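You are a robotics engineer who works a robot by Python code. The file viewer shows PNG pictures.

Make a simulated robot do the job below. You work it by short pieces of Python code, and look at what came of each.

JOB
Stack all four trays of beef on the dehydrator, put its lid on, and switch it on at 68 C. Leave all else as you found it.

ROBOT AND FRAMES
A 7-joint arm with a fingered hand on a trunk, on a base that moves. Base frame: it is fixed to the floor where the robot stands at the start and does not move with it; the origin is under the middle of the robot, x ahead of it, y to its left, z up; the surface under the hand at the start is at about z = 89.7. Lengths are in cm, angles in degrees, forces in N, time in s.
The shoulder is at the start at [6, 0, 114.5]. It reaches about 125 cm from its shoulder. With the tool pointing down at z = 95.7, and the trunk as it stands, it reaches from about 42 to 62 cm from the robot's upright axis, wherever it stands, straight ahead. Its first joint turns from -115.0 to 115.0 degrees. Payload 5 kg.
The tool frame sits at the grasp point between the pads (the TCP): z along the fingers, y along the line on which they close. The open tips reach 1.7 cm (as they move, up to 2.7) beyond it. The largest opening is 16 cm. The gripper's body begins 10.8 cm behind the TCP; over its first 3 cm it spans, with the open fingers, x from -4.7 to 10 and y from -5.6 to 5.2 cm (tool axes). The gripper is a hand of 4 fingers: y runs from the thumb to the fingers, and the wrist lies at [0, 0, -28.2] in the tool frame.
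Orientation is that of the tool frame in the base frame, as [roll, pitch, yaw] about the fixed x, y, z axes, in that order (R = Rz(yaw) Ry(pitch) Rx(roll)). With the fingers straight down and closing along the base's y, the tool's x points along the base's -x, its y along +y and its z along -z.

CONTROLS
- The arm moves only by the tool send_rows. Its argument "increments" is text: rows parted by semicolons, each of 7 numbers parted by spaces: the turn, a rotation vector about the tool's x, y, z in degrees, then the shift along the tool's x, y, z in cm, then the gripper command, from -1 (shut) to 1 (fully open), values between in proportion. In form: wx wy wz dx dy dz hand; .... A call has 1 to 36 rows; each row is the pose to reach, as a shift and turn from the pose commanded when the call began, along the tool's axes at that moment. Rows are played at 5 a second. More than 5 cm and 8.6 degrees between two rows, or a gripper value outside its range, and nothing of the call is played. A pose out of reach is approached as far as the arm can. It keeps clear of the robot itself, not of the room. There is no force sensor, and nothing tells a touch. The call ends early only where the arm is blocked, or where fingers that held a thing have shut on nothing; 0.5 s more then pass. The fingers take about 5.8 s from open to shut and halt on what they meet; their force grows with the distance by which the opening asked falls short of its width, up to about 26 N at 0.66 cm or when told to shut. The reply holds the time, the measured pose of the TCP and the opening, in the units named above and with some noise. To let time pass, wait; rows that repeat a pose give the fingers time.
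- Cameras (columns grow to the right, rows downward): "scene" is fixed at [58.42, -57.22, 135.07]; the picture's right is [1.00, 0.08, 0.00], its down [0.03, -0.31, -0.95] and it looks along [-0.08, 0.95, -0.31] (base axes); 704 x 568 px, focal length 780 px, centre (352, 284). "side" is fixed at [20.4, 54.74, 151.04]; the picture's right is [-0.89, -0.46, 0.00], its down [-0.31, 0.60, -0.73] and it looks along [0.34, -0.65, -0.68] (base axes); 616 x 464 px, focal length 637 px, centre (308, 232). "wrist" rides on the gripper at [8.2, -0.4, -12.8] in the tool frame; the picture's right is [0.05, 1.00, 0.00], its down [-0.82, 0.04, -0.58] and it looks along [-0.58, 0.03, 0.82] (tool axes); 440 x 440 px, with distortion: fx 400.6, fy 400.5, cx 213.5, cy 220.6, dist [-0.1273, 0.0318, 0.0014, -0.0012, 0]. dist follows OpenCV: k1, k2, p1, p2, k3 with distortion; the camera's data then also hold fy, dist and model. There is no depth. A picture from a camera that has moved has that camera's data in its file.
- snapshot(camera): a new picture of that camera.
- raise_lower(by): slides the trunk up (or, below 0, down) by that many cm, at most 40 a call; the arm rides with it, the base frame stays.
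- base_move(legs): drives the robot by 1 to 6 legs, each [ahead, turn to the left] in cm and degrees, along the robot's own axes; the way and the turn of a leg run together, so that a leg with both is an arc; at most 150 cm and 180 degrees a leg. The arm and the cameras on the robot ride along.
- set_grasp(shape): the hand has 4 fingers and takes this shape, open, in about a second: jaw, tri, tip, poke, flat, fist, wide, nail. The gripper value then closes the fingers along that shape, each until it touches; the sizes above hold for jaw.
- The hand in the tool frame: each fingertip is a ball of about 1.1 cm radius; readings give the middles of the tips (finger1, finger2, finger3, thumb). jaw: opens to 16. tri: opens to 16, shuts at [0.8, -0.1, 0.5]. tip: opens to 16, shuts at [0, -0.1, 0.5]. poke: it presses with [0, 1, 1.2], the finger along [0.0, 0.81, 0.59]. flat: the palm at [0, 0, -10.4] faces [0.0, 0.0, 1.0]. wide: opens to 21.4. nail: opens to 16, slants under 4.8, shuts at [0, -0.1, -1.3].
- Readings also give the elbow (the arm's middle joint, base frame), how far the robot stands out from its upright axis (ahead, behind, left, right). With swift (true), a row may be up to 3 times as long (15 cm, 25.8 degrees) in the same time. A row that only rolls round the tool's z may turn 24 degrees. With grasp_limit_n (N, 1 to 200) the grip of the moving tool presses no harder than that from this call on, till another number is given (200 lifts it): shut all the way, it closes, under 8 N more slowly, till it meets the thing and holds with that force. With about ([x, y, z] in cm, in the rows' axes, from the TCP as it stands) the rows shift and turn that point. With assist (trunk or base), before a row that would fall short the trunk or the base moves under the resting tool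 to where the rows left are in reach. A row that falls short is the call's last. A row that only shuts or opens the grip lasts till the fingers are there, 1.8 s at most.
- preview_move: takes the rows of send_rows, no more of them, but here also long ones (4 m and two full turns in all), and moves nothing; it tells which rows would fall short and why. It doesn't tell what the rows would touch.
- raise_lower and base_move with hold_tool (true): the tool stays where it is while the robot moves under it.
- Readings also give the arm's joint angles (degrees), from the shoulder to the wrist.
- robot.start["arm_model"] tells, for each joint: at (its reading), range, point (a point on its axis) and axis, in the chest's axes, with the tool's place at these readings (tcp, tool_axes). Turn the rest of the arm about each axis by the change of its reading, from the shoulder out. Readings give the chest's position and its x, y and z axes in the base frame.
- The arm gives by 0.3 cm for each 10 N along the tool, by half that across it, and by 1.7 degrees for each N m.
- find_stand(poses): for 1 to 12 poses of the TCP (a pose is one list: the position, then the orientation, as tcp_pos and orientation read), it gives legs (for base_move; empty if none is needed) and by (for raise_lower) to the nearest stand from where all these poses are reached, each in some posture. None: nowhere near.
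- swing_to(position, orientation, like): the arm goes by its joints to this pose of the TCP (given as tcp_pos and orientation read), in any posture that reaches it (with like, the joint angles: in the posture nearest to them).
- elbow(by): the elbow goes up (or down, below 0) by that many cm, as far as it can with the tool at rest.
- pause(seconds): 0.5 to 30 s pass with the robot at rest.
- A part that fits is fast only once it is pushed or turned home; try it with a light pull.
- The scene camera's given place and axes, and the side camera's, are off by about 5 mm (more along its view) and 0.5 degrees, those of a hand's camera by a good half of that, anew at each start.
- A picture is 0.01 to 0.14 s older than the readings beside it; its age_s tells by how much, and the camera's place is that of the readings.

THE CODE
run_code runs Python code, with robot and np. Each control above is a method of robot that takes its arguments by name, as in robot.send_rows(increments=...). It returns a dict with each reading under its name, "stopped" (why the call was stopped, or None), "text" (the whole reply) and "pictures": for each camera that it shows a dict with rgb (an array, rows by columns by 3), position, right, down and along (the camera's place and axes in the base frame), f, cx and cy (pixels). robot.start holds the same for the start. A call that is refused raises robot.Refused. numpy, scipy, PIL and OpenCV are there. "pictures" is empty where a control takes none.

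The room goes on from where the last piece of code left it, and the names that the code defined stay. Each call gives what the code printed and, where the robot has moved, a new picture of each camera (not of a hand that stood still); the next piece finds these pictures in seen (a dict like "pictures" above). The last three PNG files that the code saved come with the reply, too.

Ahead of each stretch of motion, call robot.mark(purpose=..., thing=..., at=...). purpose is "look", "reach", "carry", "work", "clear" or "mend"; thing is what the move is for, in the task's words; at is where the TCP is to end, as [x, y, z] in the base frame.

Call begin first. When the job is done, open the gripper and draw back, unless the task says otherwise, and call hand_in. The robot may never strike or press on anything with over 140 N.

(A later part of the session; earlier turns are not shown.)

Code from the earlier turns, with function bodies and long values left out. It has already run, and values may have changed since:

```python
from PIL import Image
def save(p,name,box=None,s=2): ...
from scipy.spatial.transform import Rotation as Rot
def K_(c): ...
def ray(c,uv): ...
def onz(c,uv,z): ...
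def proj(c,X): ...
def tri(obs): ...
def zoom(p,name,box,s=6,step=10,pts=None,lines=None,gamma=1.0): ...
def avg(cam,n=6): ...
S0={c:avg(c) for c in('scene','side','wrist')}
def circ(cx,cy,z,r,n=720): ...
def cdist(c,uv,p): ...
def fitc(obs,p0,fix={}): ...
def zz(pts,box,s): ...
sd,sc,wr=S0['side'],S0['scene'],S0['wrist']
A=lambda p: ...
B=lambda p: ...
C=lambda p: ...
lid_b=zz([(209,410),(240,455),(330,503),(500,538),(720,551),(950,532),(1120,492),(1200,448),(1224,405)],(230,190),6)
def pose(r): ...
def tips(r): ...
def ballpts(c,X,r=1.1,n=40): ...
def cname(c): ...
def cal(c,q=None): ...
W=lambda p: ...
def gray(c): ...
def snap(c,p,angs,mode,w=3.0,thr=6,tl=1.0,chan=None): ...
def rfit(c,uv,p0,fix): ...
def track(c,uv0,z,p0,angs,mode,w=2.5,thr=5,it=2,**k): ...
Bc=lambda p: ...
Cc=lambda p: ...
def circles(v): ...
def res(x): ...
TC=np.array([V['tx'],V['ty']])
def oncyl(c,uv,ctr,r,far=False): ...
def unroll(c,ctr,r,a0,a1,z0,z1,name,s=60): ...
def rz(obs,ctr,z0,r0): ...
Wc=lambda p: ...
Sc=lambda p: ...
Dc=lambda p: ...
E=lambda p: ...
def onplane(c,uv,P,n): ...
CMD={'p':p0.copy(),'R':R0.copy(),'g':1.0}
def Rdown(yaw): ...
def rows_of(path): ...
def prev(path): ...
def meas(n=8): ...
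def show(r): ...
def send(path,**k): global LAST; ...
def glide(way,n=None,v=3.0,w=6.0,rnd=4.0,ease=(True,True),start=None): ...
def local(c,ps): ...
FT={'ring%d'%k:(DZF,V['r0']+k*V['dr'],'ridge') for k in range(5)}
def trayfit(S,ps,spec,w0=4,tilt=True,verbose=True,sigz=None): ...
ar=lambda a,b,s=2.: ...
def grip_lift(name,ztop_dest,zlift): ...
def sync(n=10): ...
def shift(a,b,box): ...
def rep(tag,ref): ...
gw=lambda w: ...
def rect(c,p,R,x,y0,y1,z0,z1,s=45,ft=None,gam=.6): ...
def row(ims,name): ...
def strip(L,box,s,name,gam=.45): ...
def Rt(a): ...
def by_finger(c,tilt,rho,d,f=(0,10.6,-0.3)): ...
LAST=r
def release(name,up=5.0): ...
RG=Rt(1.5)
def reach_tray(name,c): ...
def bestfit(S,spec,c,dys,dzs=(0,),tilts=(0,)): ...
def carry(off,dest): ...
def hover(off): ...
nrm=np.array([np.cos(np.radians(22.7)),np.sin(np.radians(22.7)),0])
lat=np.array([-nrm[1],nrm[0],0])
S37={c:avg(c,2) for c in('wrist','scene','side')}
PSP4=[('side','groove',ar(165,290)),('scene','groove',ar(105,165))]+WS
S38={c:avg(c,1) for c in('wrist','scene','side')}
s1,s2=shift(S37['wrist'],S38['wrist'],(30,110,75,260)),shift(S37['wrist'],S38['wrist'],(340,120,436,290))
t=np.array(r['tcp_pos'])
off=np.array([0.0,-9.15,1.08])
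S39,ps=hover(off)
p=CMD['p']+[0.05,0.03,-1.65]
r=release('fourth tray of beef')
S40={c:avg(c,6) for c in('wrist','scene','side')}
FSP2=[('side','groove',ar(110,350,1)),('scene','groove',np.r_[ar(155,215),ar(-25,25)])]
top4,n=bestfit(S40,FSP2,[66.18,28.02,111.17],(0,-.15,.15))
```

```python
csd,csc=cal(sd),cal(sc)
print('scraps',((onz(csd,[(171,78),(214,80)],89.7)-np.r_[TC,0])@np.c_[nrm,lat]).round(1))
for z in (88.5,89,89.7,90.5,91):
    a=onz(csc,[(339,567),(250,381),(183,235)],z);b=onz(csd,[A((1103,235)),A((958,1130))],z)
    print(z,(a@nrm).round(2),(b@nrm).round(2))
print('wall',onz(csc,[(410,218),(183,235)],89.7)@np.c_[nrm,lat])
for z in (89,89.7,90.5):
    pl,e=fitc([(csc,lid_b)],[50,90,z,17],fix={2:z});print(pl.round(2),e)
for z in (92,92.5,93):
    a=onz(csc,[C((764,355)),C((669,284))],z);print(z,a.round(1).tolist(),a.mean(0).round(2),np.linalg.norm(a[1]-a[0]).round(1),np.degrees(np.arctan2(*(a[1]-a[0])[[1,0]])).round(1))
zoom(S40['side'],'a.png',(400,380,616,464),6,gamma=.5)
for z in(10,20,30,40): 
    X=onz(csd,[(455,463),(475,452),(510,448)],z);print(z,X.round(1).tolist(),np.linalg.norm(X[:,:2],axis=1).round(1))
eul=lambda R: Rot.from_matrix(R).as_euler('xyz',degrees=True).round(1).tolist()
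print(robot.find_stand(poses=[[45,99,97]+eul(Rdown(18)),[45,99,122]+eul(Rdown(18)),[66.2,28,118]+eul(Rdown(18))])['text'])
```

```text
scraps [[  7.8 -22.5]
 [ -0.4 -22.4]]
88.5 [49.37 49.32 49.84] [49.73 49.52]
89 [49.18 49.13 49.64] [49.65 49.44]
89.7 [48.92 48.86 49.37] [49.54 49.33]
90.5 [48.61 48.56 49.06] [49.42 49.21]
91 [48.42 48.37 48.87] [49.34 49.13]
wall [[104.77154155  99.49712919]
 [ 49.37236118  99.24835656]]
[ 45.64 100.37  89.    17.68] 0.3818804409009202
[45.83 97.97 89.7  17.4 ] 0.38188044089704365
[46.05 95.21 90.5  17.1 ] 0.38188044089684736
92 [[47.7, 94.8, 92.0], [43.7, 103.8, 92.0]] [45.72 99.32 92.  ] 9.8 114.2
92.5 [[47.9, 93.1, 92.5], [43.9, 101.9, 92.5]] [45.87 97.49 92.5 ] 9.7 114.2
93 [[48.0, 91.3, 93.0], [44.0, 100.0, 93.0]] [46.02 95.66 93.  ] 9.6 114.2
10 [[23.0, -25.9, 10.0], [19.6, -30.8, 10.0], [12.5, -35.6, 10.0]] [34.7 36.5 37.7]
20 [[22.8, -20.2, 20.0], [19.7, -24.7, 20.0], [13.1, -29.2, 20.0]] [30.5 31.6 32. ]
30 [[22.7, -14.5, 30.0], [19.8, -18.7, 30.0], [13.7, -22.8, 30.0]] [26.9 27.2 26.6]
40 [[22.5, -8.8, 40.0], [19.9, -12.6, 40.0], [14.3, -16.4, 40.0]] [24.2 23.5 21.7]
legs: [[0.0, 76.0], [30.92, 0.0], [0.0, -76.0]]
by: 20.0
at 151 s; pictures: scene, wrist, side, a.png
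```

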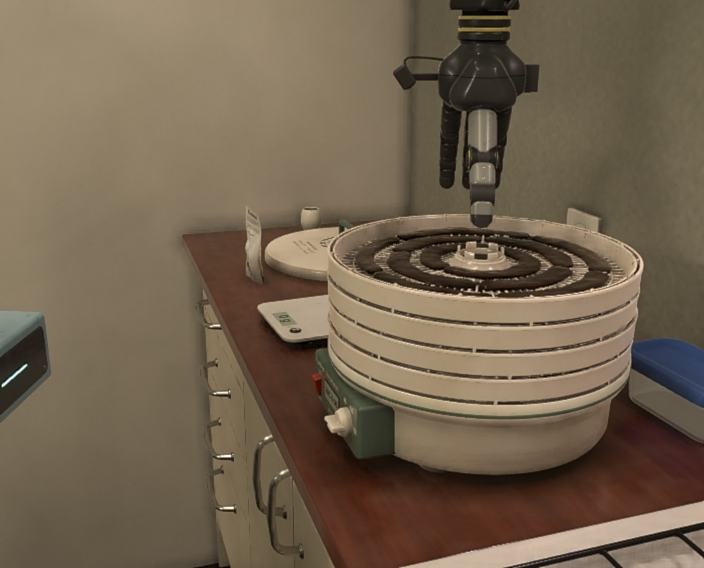

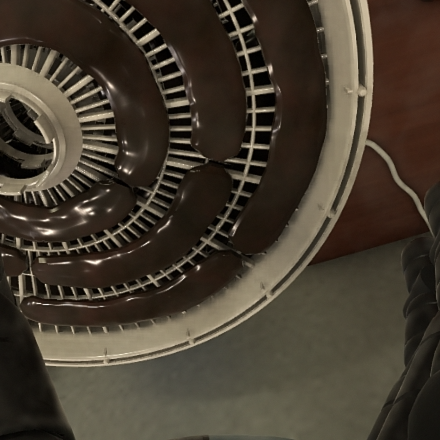

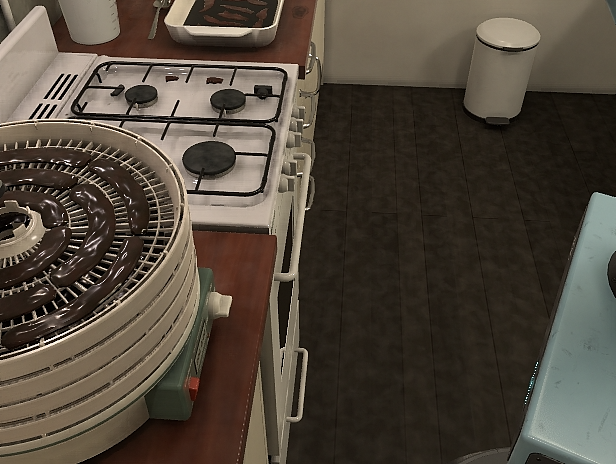

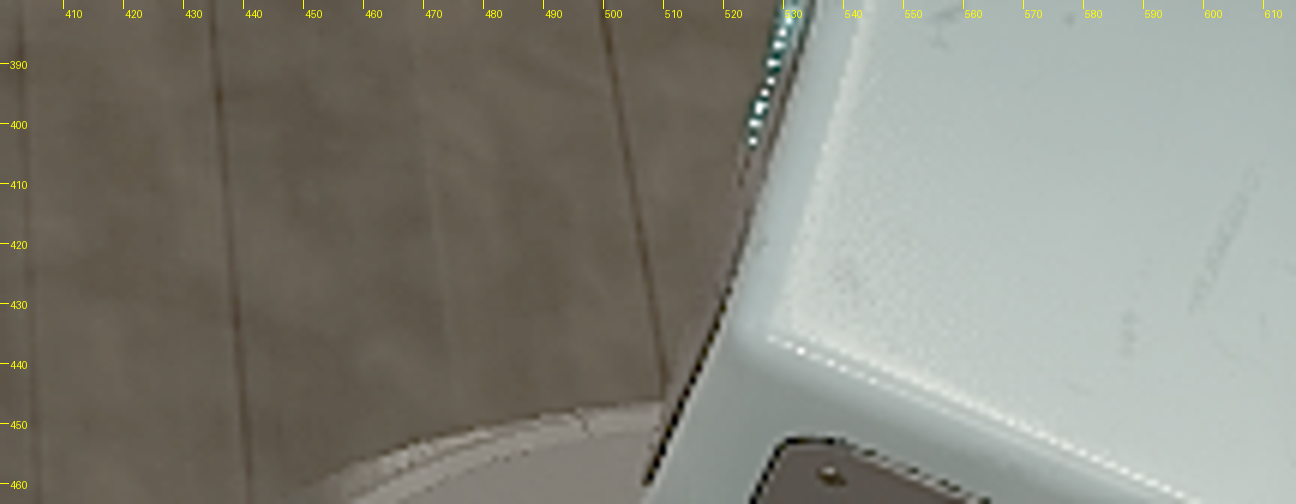

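```python
robot.mark(purpose='reach',thing='lid',at=[45.8,98.0,96.5])
r=robot.base_move(legs=[[0,-67.3],[-37,0]],hold_tool=True);LAST=r;show(r);print(r['text'])
```

```text
t 168.2 stopped None tcp [66.11, 38.53, 115.16] ori [178.5, 0.1, -179.7] w 17.38
  cmd [ 66.33  38.1  115.14] err [-0.22  0.43  0.02] tips [[3.05, 9.72, 0.16], [0.01, 9.72, 0.25], [-2.94, 9.72, 0.35], [0.0, -9.93, 0.07]]
  q [-52.4, 40.5, 39.9, 71.7, -24.1, 75.8, -68.0] elbow [23.31, 22.05, 150.31] base [-13.44, 34.65, -68.7] chest z 114.53
time_s: 168.2
tcp_pos: [66.11, 38.53, 115.16]
orientation: [178.5, 0.1, -179.7]
grip_width: 17.38
shape: wide
fingertips: [[3.05, 9.72, 0.16], [0.01, 9.72, 0.25], [-2.94, 9.72, 0.35], [0.0, -9.93, 0.07]]
joint angles: [-52.4, 40.5, 39.9, 71.7, -24.1, 75.8, -68.0]
elbow: [23.31, 22.05, 150.31]
trunk travel left (down, up): [-50.1, 48.9]
robot x, y, heading: [-13.44, 34.65, -68.7]
stands out: [36.5, 31.0, 83.3, 35.0]
chest position: [-13.37, 34.51, 114.53]
chest axes: [[0.3639, -0.9314, 0.0], [0.9314, 0.3639, -0.0004], [0.0004, 0.0001, 1.0]]
at 168 s; pictures: scene, wrist, side
```

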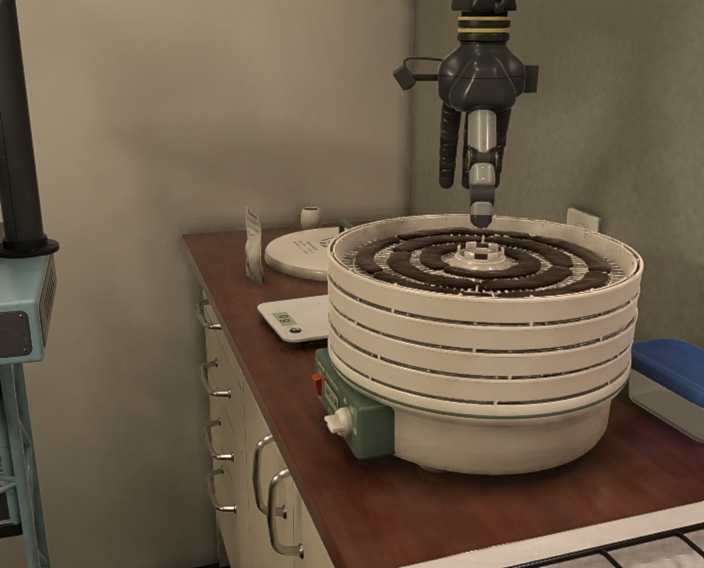

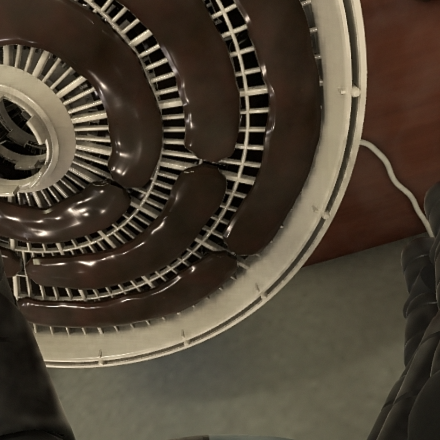

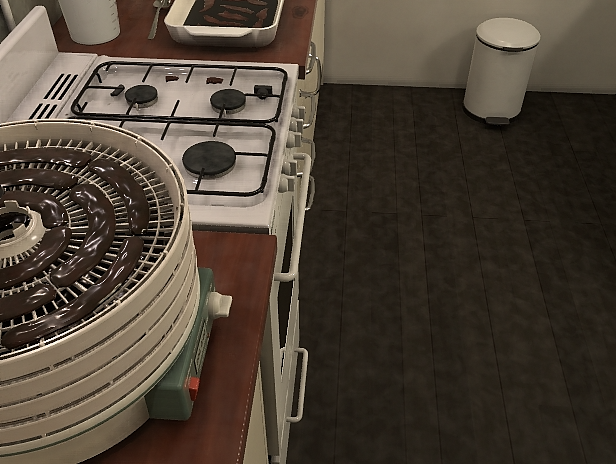

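```python
cb=onz(csc,[C((195,556)),C((100,510))],89.7);print('card foot',cb.round(1),(cb@np.c_[nrm,lat]).round(1),'top',onplane(csc,[C((97,93))],cb[1],lat).round(1))
r=robot.base_move(legs=[[0,43]]);LAST=r
CMD['p'],CMD['R']=pose(r);show(r)
print(sync())
```

```text
card foot [[31.4 78.5 89.7]
 [27.5 82.9 89.7]] [[59.2 60.3]
 [57.3 65.8]] top [[ 27.9  83.  103.2]]
t 170.9 stopped None tcp [42.24, 91.49, 115.06] ori [178.6, 0.1, -136.8] w 17.38
  cmd [ 42.24  91.49 115.06] err [0. 0. 0.] tips [[3.05, 9.72, 0.16], [0.01, 9.72, 0.25], [-2.94, 9.72, 0.35], [0.0, -9.93, 0.07]]
  q [-52.4, 40.5, 39.9, 71.7, -24.2, 75.7, -68.0] elbow [22.04, 50.4, 150.27] base [-13.53, 34.62, -25.5] chest z 114.53
sync 10 [-0.03  0.04  0.07] [ 0.03 -0.04  0.02] rms 0.027
[[ 2.97  9.7   0.22]
 [ 0.    9.71  0.29]
 [-3.    9.7   0.31]
 [-0.02 -9.9   0.01]]
at 171 s; pictures: scene, wrist, side
```

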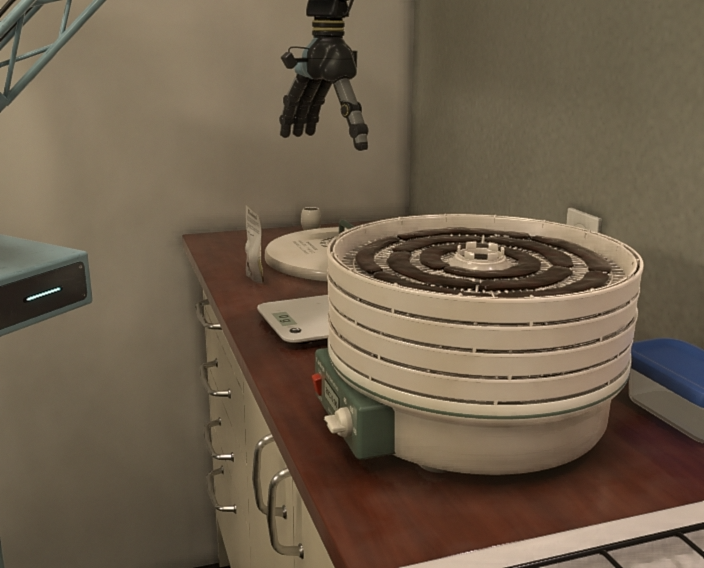

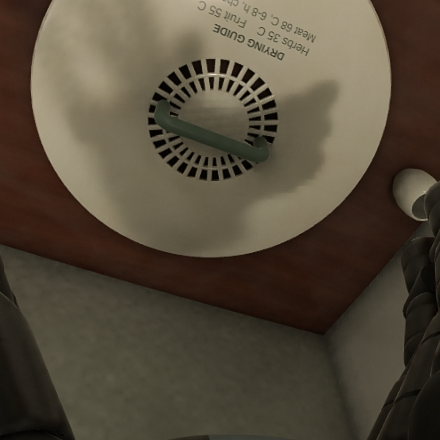

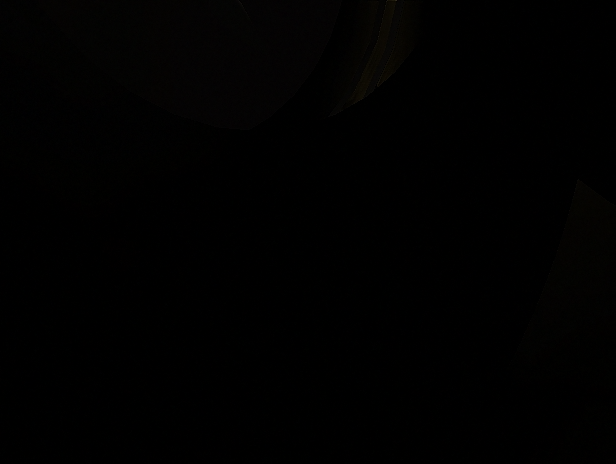

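```python
S41={c:avg(c,6) for c in('wrist','scene')};R41=LAST
zoom(S41['wrist'],'a.png',(130,40,300,200),8,gamma=.6)
im=Image.fromarray(S41['wrist']['rgb']).crop((150,0,350,80)).rotate(180).resize((1200,480),Image.BICUBIC);im.save('b.png')
zoom(S0['scene'],'c.png',(310,205,390,265),16,gamma=.7,step=5)
cw=cal(S41['wrist'])
uv,pp,e=track(cw,np.array([(31,85),(45,160),(110,228),(210,257),(320,222),(375,155),(391,85),(380,25),(38,25)],float),91.5,[45,98,91.5,17],ar(-80,170),'out-',w=3,thr=3);print(len(uv),pp,e);LIDUV=uv
```

```text
125 [46.01373234 96.07357447 91.5        17.19639481] 0.19458947549946223
at 171 s; pictures: a.png, b.png, c.png
```

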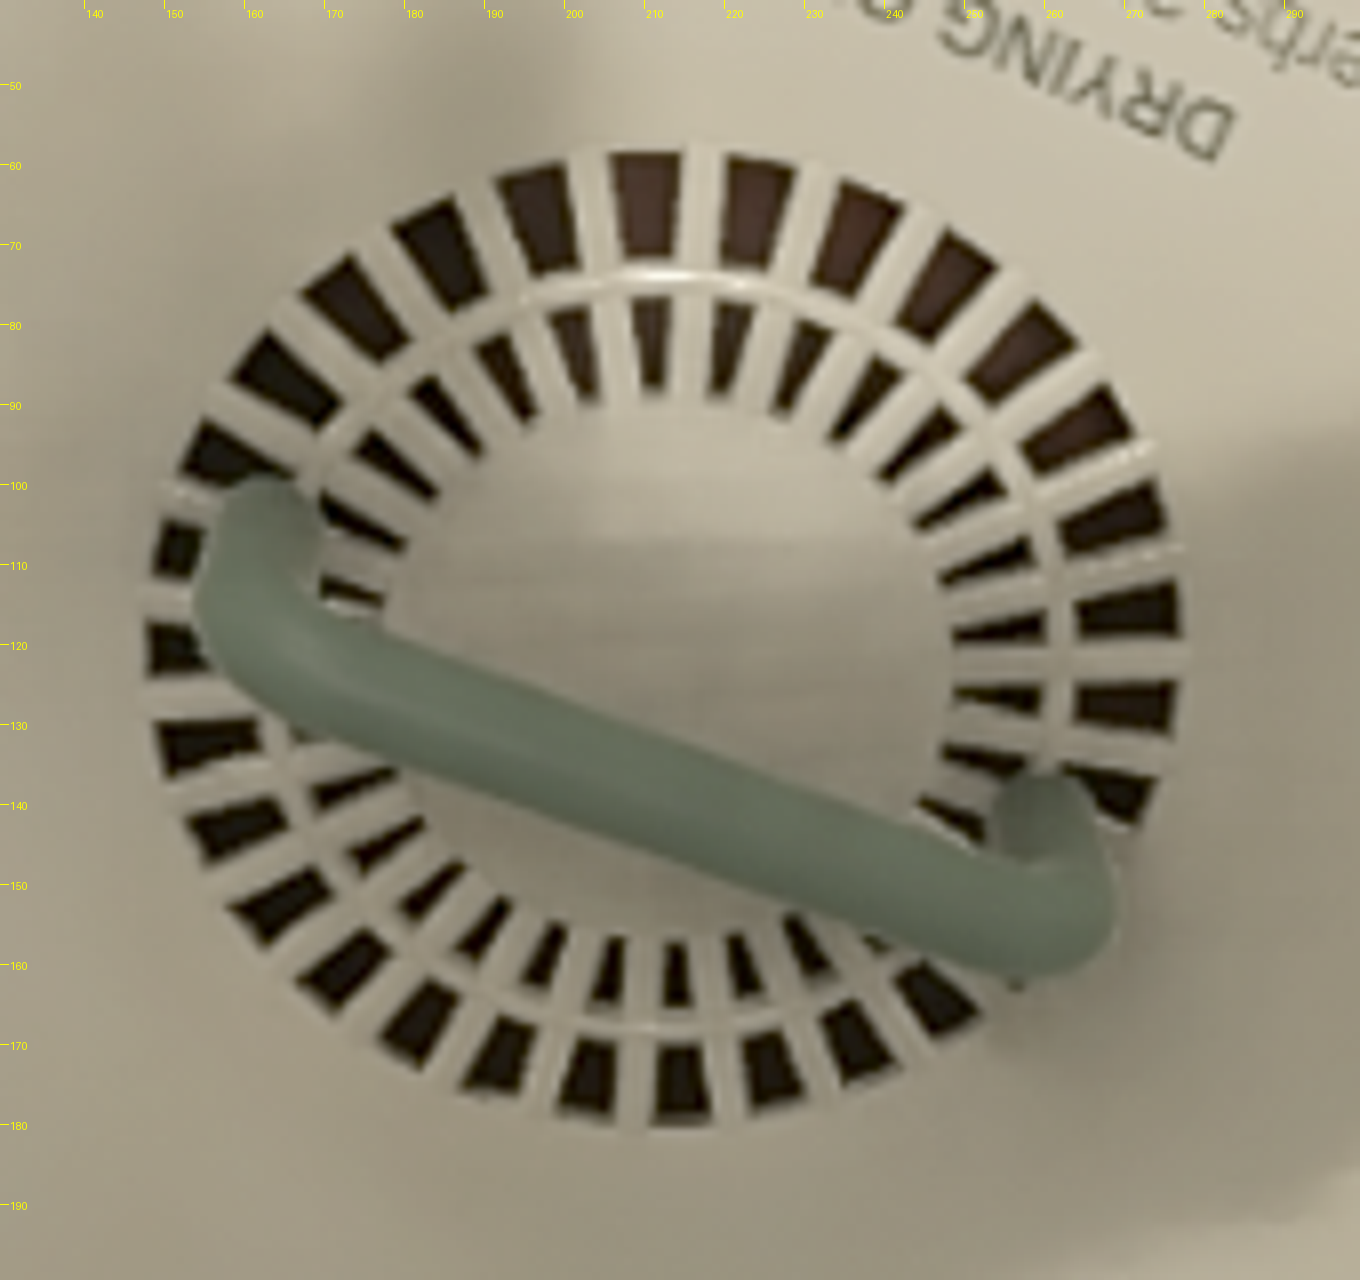

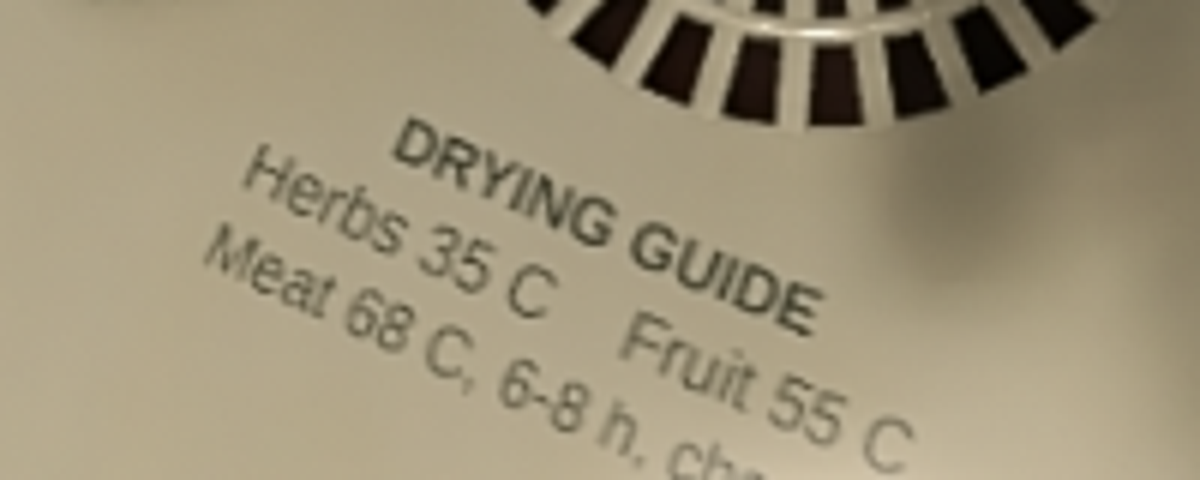

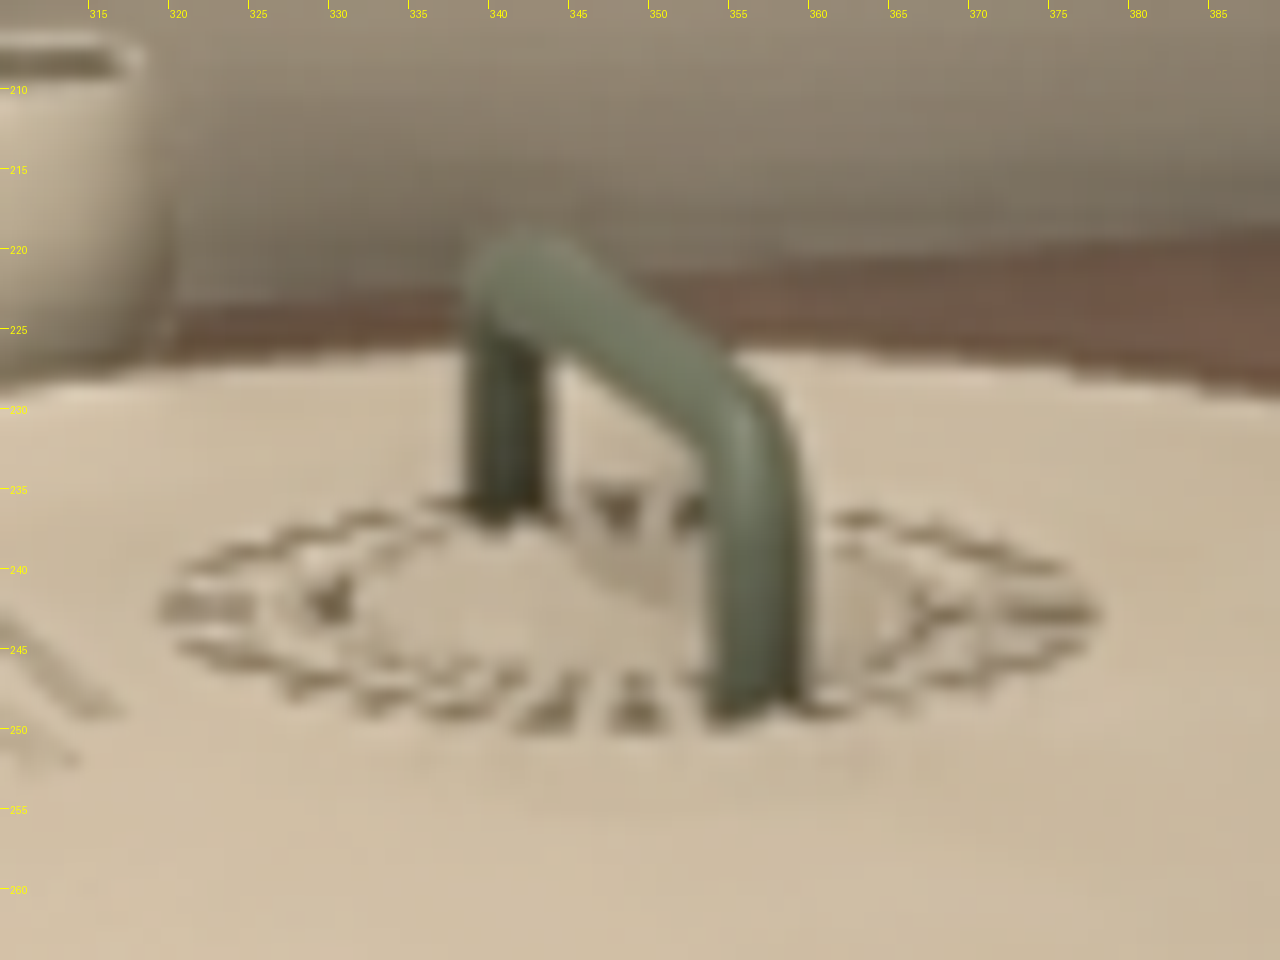

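```python
Wl=lambda p: zz(p,(130,40),8);Sl=lambda p: zz(p,(310,205),16)
vent_w=Wl([(645,152),(760,157),(530,168),(250,355),(147,650),(250,925),(490,1095),(682,1128),(958,1028),(1180,610),(1122,410),(972,247)])
vent_s=Sl([(160,608),(1100,614),(545,732),(640,733),(620,484),(310,697),(1070,650)])
pv,e=fitc([(cw,vent_w),(csc,vent_s)],[46,96,93,6]);print('vent',pv,e)
a,e1=tri([(cw,Wl([(268,530)])[0]),(csc,Sl([(755,700)])[0])]);b,e2=tri([(cw,Wl([(1043,822)])[0]),(csc,Sl([(507,512)])[0])]);print(a,b,e1,e2)
m,e=tri([(cw,Wl([(665,782)])[0]),(csc,Sl([(628,345)])[0])]);print('bar mid',m,e)
bb=onz(cw,Wl([(370,677),(900,869)]),m[2]);ang=np.degrees(np.arctan2(*(bb[1]-bb[0])[[1,0]]));print(bb,ang)
print('rim',rz([(cw,LIDUV)],pv[:2],91.5,17.2),'bottom',rz([(csc,lid_b)],pv[:2],90,17.2))
print('bar dia',np.linalg.norm(np.diff(onz(cw,Wl([(686,727),(646,838)]),m[2]),axis=0)))
RL=Rdown(ang-180);LC=pv[:3].copy();HZ=m[2]
print(prev([([LC[0],LC[1],104],RL,0),([LC[0],LC[1],96.5],RL,0),([LC[0]+1,LC[1]-3,108],RL,0),([54,70,121],RL,0),([66.2,28,121],RL,0),([66.2,28,117],RL,0)]))
```

```text
vent [45.94151801 96.01409219 92.95034651  5.94858207] 0.3039592520271606
[47.92154688 91.61364504 92.98509567] [ 44.02411647 100.4787983   92.95032309] [array([-0.1,  0.1]), array([-0.1,  0. ])] [array([-0.2,  0.2]), array([-0.1,  0. ])]
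bar mid [45.9435861  95.85053727 96.37822899] [array([-0.4,  0.6]), array([-0.3,  0.1])]
[[47.25297699 92.83078373 96.37822899]
 [44.76920771 98.34101344 96.37822899]] 114.26375792056888
rim (array([91.73, 17.09]), np.float64(0.22)) bottom (array([90.27, 17.19]), np.float64(0.4))
bar dia 1.3402889468343322
every row is in reach
fingertips at the last pose, as now bent (base frame): [[73.8, 34.7, 116.8], [75.0, 32.0, 116.7], [76.3, 29.3, 116.7], [57.2, 23.9, 117.0]]
at 171 s; pictures: scene, wrist, side
```

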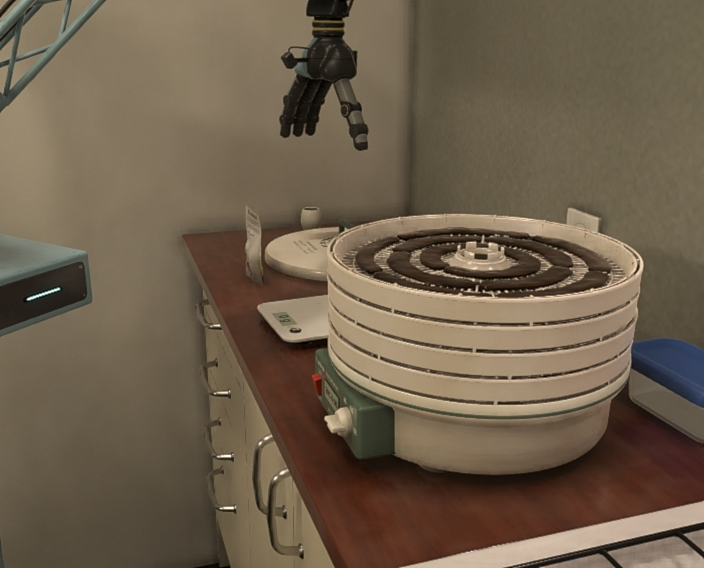

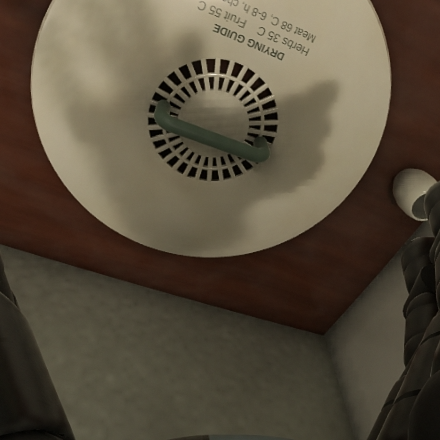

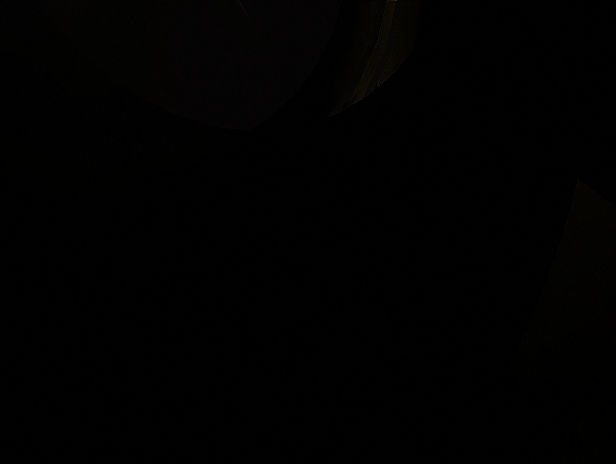

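```python
g=np.array([45.97,96.02,96.5])+0.05*RL[:,1]
robot.mark(purpose='reach',thing='lid',at=g.round(1).tolist())
CMD['g']=gw(4.5)
path=glide([([g[0],g[1],102],RL,gw(4.5)),(g,RL,gw(4.5))],v=2.2,w=7.2,rnd=2.5);print(len(path))
r=send(path)
S42={c:avg(c,3) for c in('wrist','scene')};R42=LAST
cw=cal(S42['wrist']);bar=np.array([[LC[0],LC[1],HZ]])+np.outer(np.linspace(-4,4,17),RL[:,0])
zoom(S42['wrist'],'a.png',(0,0,440,440),2.6,gamma=.6,step=20,pts=[proj(cw,bar),proj(cw,circ(*LC,5.95,90))])
```

```text
21
t 176.3 stopped None tcp [46.0, 96.0, 96.46] ori [179.9, -0.2, 114.3] w 4.48
  cmd [46.02 96.04 96.5 ] err [-0.02 -0.04 -0.04] tips [[3.04, 3.28, 0.59], [0.02, 3.29, 0.6], [-3.02, 3.35, 0.67], [-0.04, -3.46, 0.4]]
  q [-68.6, 51.1, 12.9, 68.2, -11.3, 61.8, 32.1] elbow [21.68, 60.92, 142.57] base [-13.52, 34.62, -25.6] chest z 114.53
at 176 s; pictures: scene, wrist, side, a.png
```

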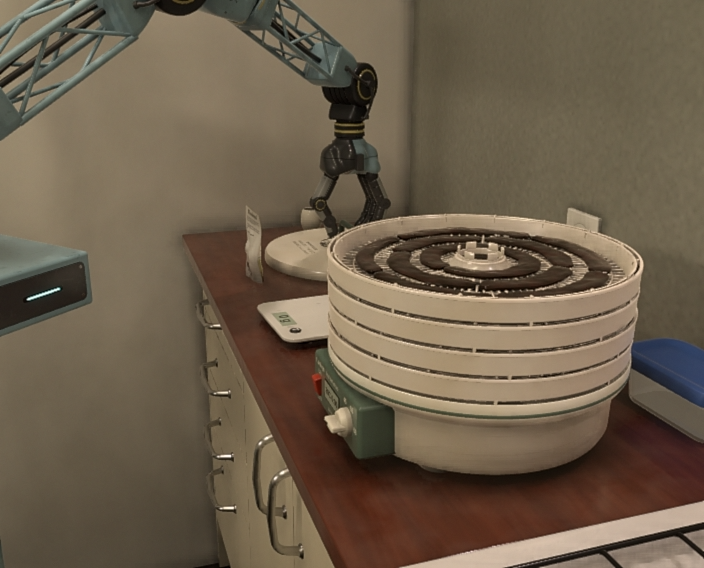

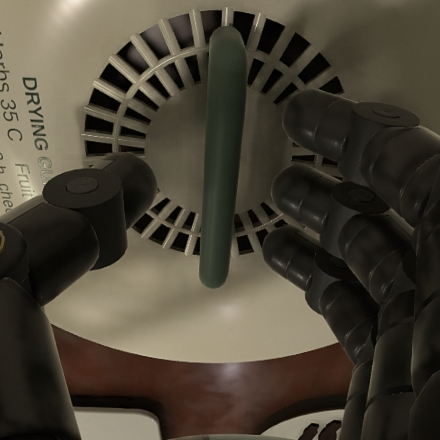

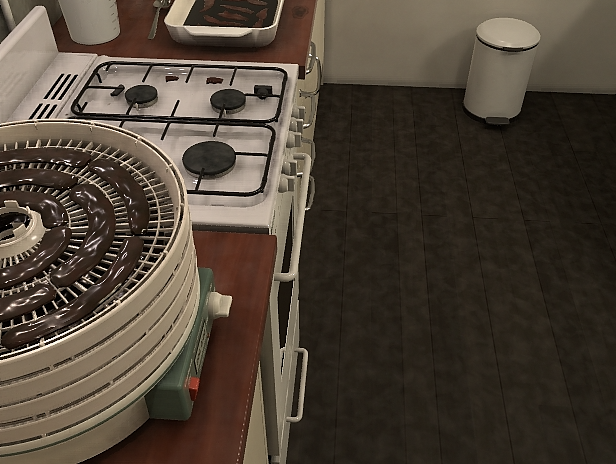

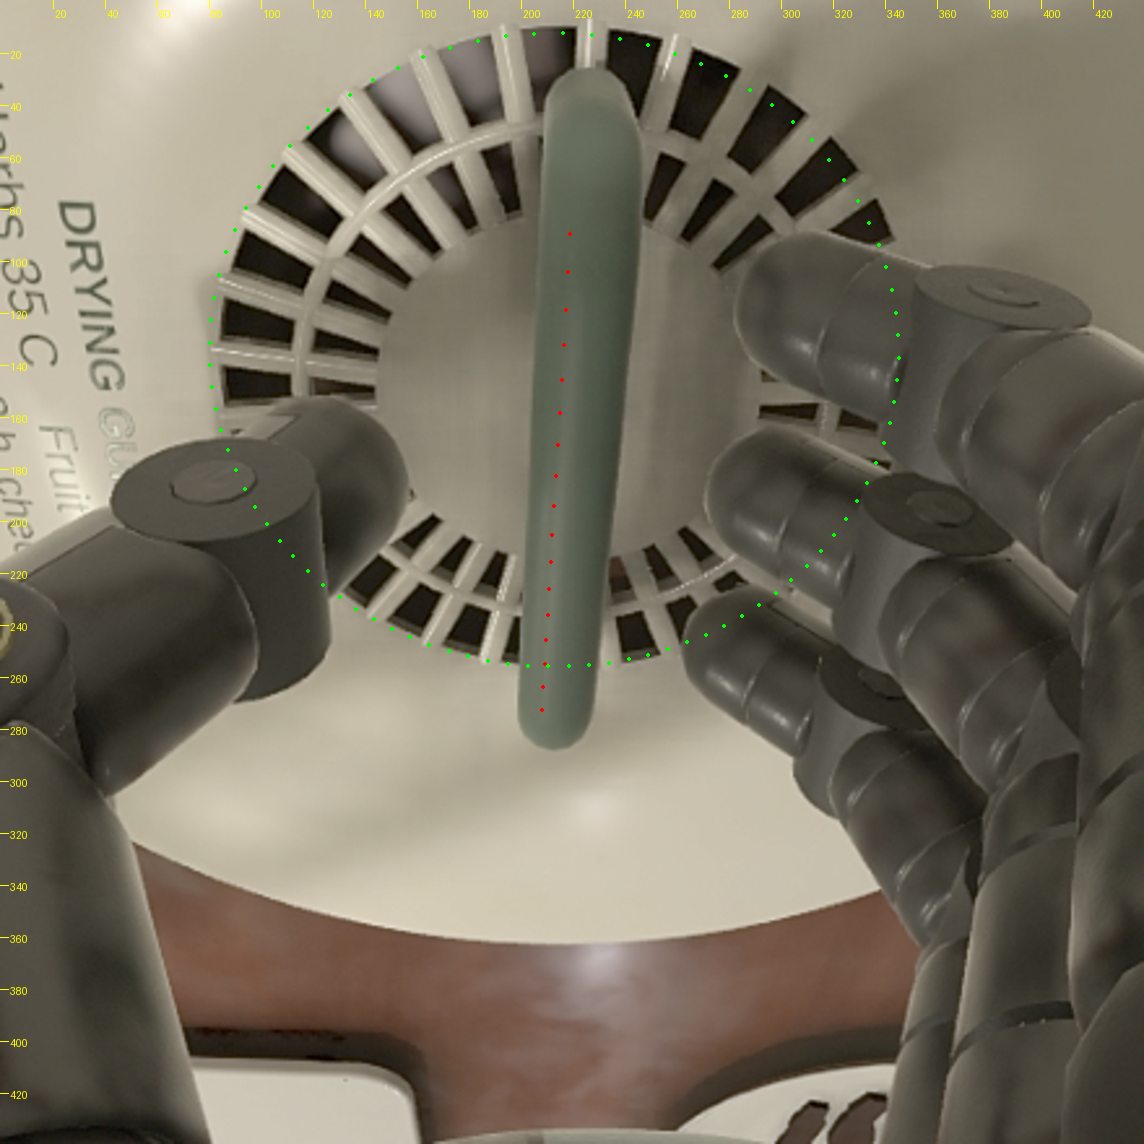

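```python
g2=g+0.25*RL[:,1]
r=send([(g2,RL,gw(3.5)),(g2,RL,-1),(g2,RL,-1),(g2,RL,-1)])
S43={c:avg(c,2) for c in('wrist','scene')};R43=LAST
if 0.5<r['grip_width']<1.8:
    robot.mark(purpose='carry',thing='lid',at=[66.2,28.0,117.8])
    r=send(glide([(g2+[0,0,3.5],RL,-1)],n=5))
S44={c:avg(c,2) for c in('wrist','scene')};R44=LAST
print(shift(S43['wrist'],S44['wrist'],(90,10,340,90)),shift(S43['wrist'],S44['wrist'],(120,340,290,380)))
```

```text
t 180.0 stopped None tcp [46.2, 96.11, 96.33] ori [-180.0, -0.2, 114.3] w 0.0
  cmd [46.24 96.14 96.5 ] err [-0.04 -0.03 -0.17] tips [[2.96, 0.14, 0.34], [0.0, 0.97, 0.58], [-3.01, 0.2, 0.34], [-0.01, -0.68, 0.15]]
  q [-68.6, 51.4, 12.9, 67.7, -11.3, 62.1, 32.0] elbow [21.93, 61.11, 142.17] base [-13.52, 34.62, -25.6] chest z 114.53
[-0.0, 0.0] [0.0, 0.0]
at 180 s; pictures: scene, wrist, side
```

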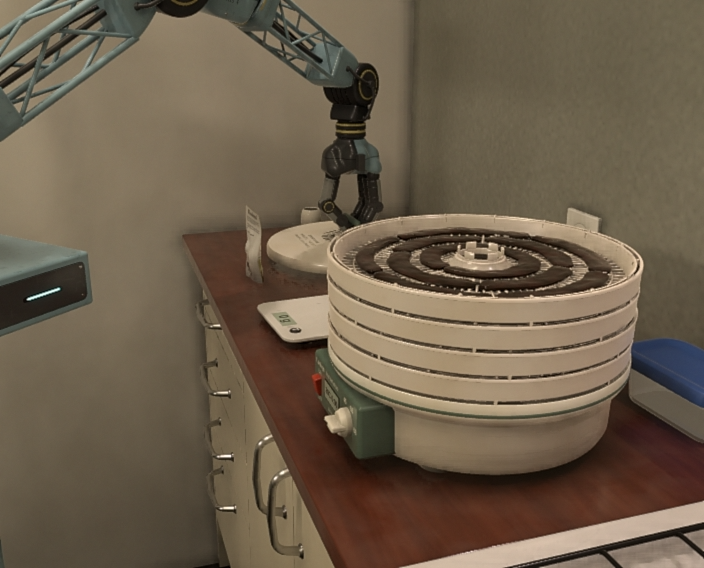

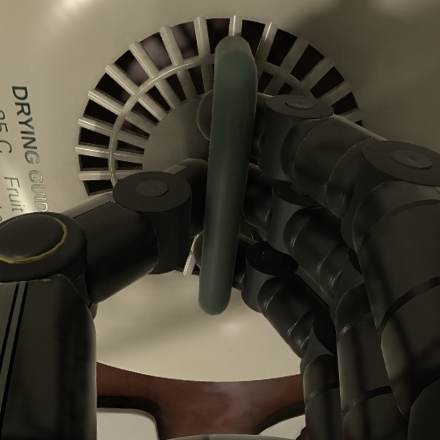

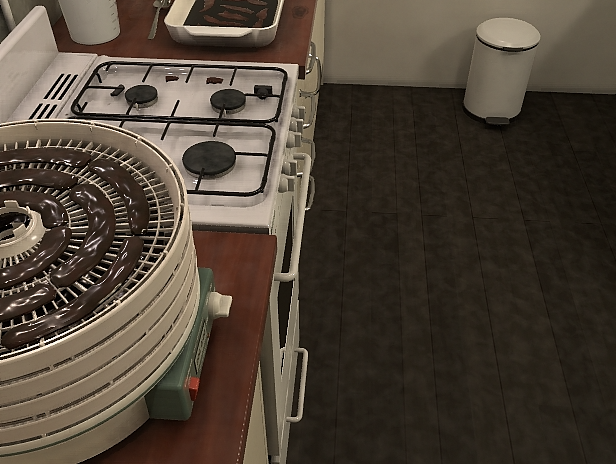

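```python
FT['vring']=(0.05,4.62,'ridge');FT['lrim']=(91.73-92.95,17.09,'out-');FT['vout']=(0,5.95,'out+');FT['lbot']=(90.27-92.95,17.19,'out-')
S44={c:avg(c,5) for c in('wrist','scene')}
l0,ob=trayfit(S42,[*(LC+0.2*RL[:,1]),0,0],[('wrist','vout',ar(60,215,1)),('wrist','vout',ar(250,310,1)),('wrist','lrim',ar(255,325,1))],w0=4);print(l0,l0[:3]-R42['tcp_pos'])
LSP=[('wrist','vout',ar(60,210,1)),('wrist','lrim',ar(265,322,1))]
for dz in(1.5,1.8):
    l1,ob=trayfit(S44,[*(l0[:3]+[0,0,dz]),0,0],LSP,w0=5);print(l1,l1[:3]-R44['tcp_pos'])
def ring3(ps,dz,r,n=120):
    return ps[:3]+circ(0,0,dz,r,n)@Rot.from_rotvec(np.radians([ps[3],ps[4],0])).as_matrix().T
zoom(S44['wrist'],'a.png',(0,0,440,440),2.6,gamma=.6,step=20,pts=[uv for n,f,uv in ob])
zoom(S44['scene'],'b.png',(235,140,420,295),7,gamma=.7,pts=[proj(csc,ring3(l1,FT['lbot'][0],17.19))])
```

```text
[('wrist', 'vout', 121, 0.07), ('wrist', 'vout', 34, 0.1), ('wrist', 'lrim', 69, 0.09)]
[46.099 96.223 93.113 -0.001 -0.007] [ 0.099  0.223 -3.347]
   [('wrist', 'vout', 112, 0.07), ('wrist', 'lrim', 49, 0.09)]
[46.537 96.3   94.689  0.087 -0.312] [ 0.337  0.19  -1.641]
   [('wrist', 'vout', 112, 0.08), ('wrist', 'lrim', 49, 0.09)]
[46.536 96.3   94.688  0.084 -0.309] [ 0.336  0.19  -1.642]
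at 180 s; pictures: a.png, b.png
```

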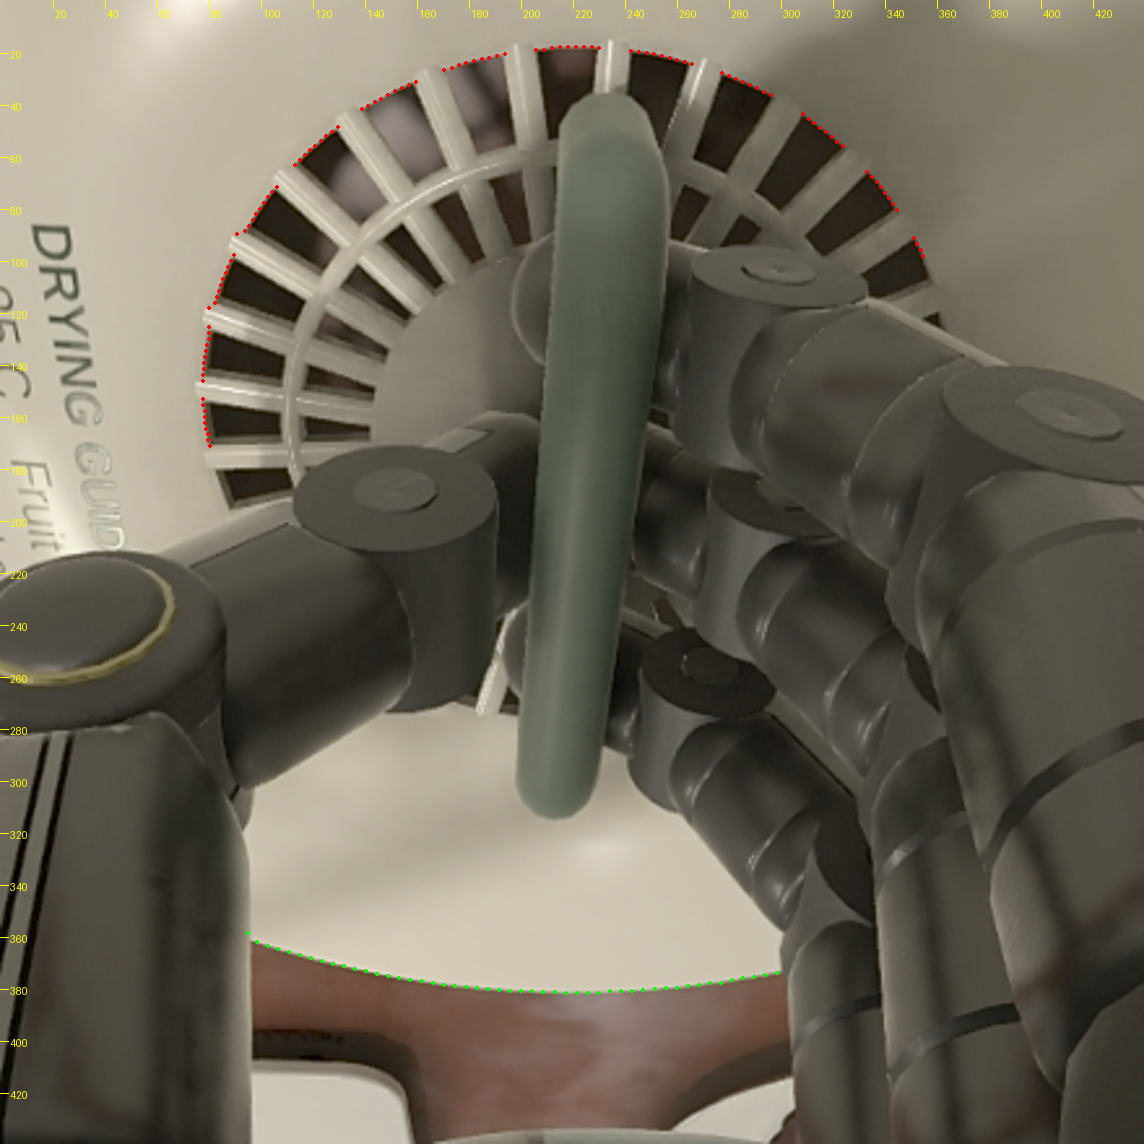

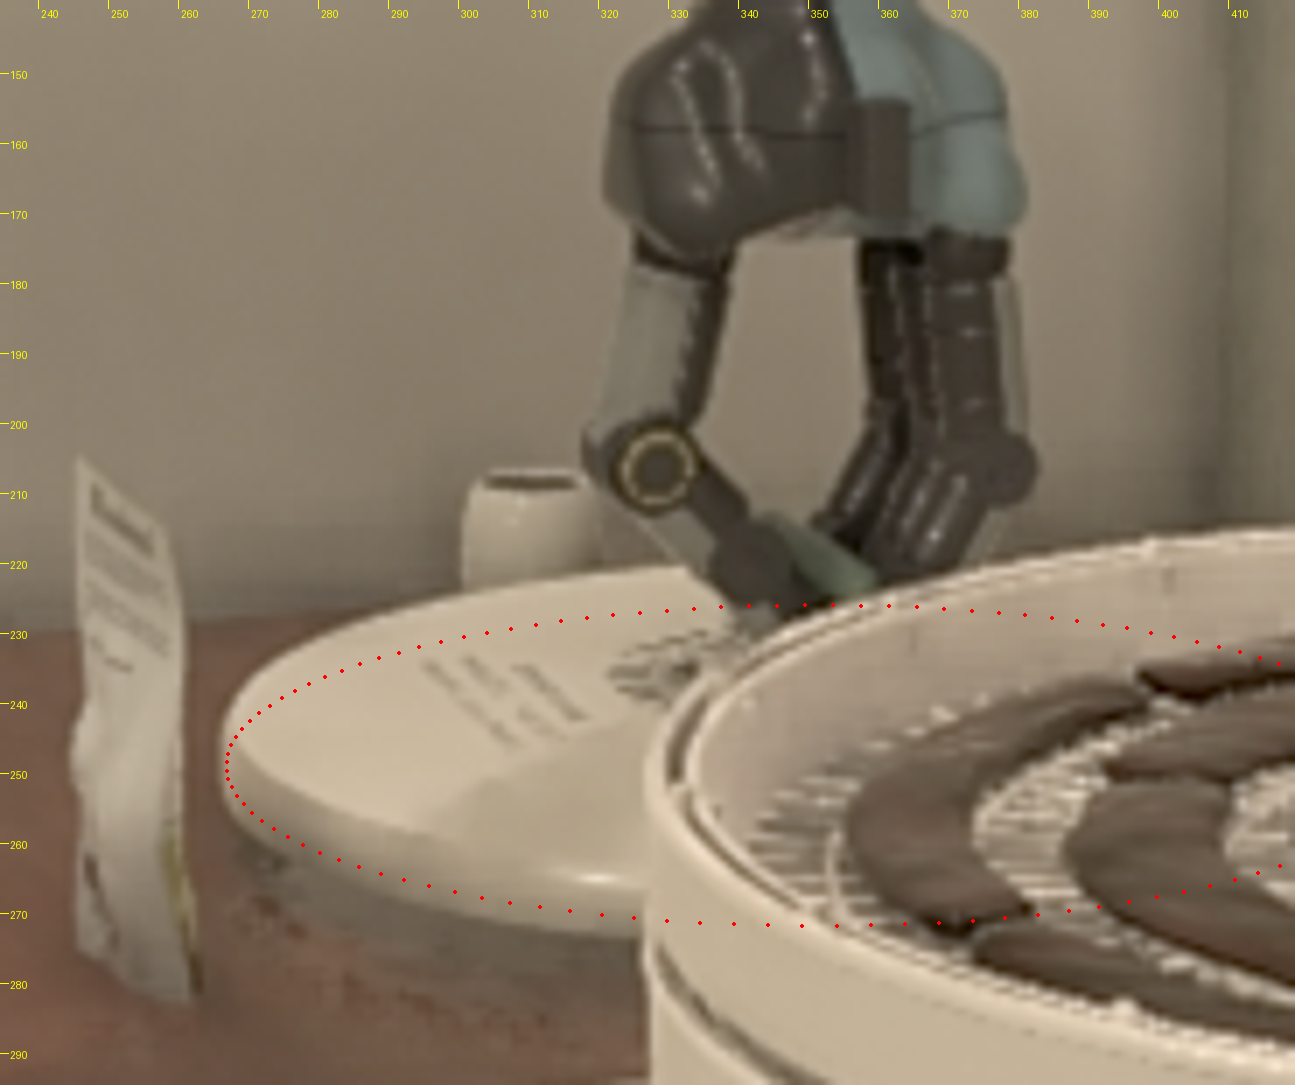

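```python
robot.mark(purpose='carry',thing='lid',at=[65.9,27.9,115.8])
loff=l1[:3]-R44['tcp_pos'];p=CMD['p'].copy()
tg=np.array([66.22+0.05,27.98+0.08,0])-[loff[0],loff[1],0];d=(tg-p)*[1,1,0];L=np.linalg.norm(d);d/=L
at=lambda s,z: np.r_[(p+d*s)[:2],z]
path=glide([(at(2,108),RL,-1),(at(22,120),RL,-1),(at(L-2,120),RL,-1),(at(L,117.9),RL,-1)],v=3.2,rnd=5);print(len(path))
r=send(path)
S45={c:avg(c,4) for c in('wrist','scene','side')};R45=LAST
t=np.array(r['tcp_pos'])
l2,ob=trayfit(S45,[*(t+loff),0,0],LSP,w0=5);print(l2,l2[:3]-t)
zoom(S45['scene'],'a.png',(300,150,680,400),3.6,pts=[proj(csc,ring3(l2,FT['lbot'][0],17.19)),proj(csc,ring3(top4,0,17.15))])
zoom(S45['side'],'b.png',(0,70,260,420),3.5,pts=[proj(csd,ring3(l2,FT['lbot'][0],17.19)),proj(csd,ring3(top4,0,17.15))])
```

```text
30
t 186.9 stopped None tcp [65.91, 27.79, 117.78] ori [-180.0, -0.2, 114.3] w 0.0
  cmd [ 65.93  27.87 117.9 ] err [-0.02 -0.08 -0.12] tips [[2.96, 0.14, 0.34], [-0.05, 0.89, 0.55], [-3.01, 0.2, 0.34], [-0.03, -0.77, 0.08]]
  q [-17.7, 30.3, 7.3, 77.1, -3.8, 72.9, -24.9] elbow [20.8, 28.05, 155.5] base [-13.52, 34.62, -25.6] chest z 114.53
   [('wrist', 'vout', 113, 0.07), ('wrist', 'lrim', 48, 0.1)]
[ 66.171  27.976 116.008   0.112  -0.527] [ 0.261  0.186 -1.772]
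at 187 s; pictures: scene, wrist, side, a.png, b.png
```

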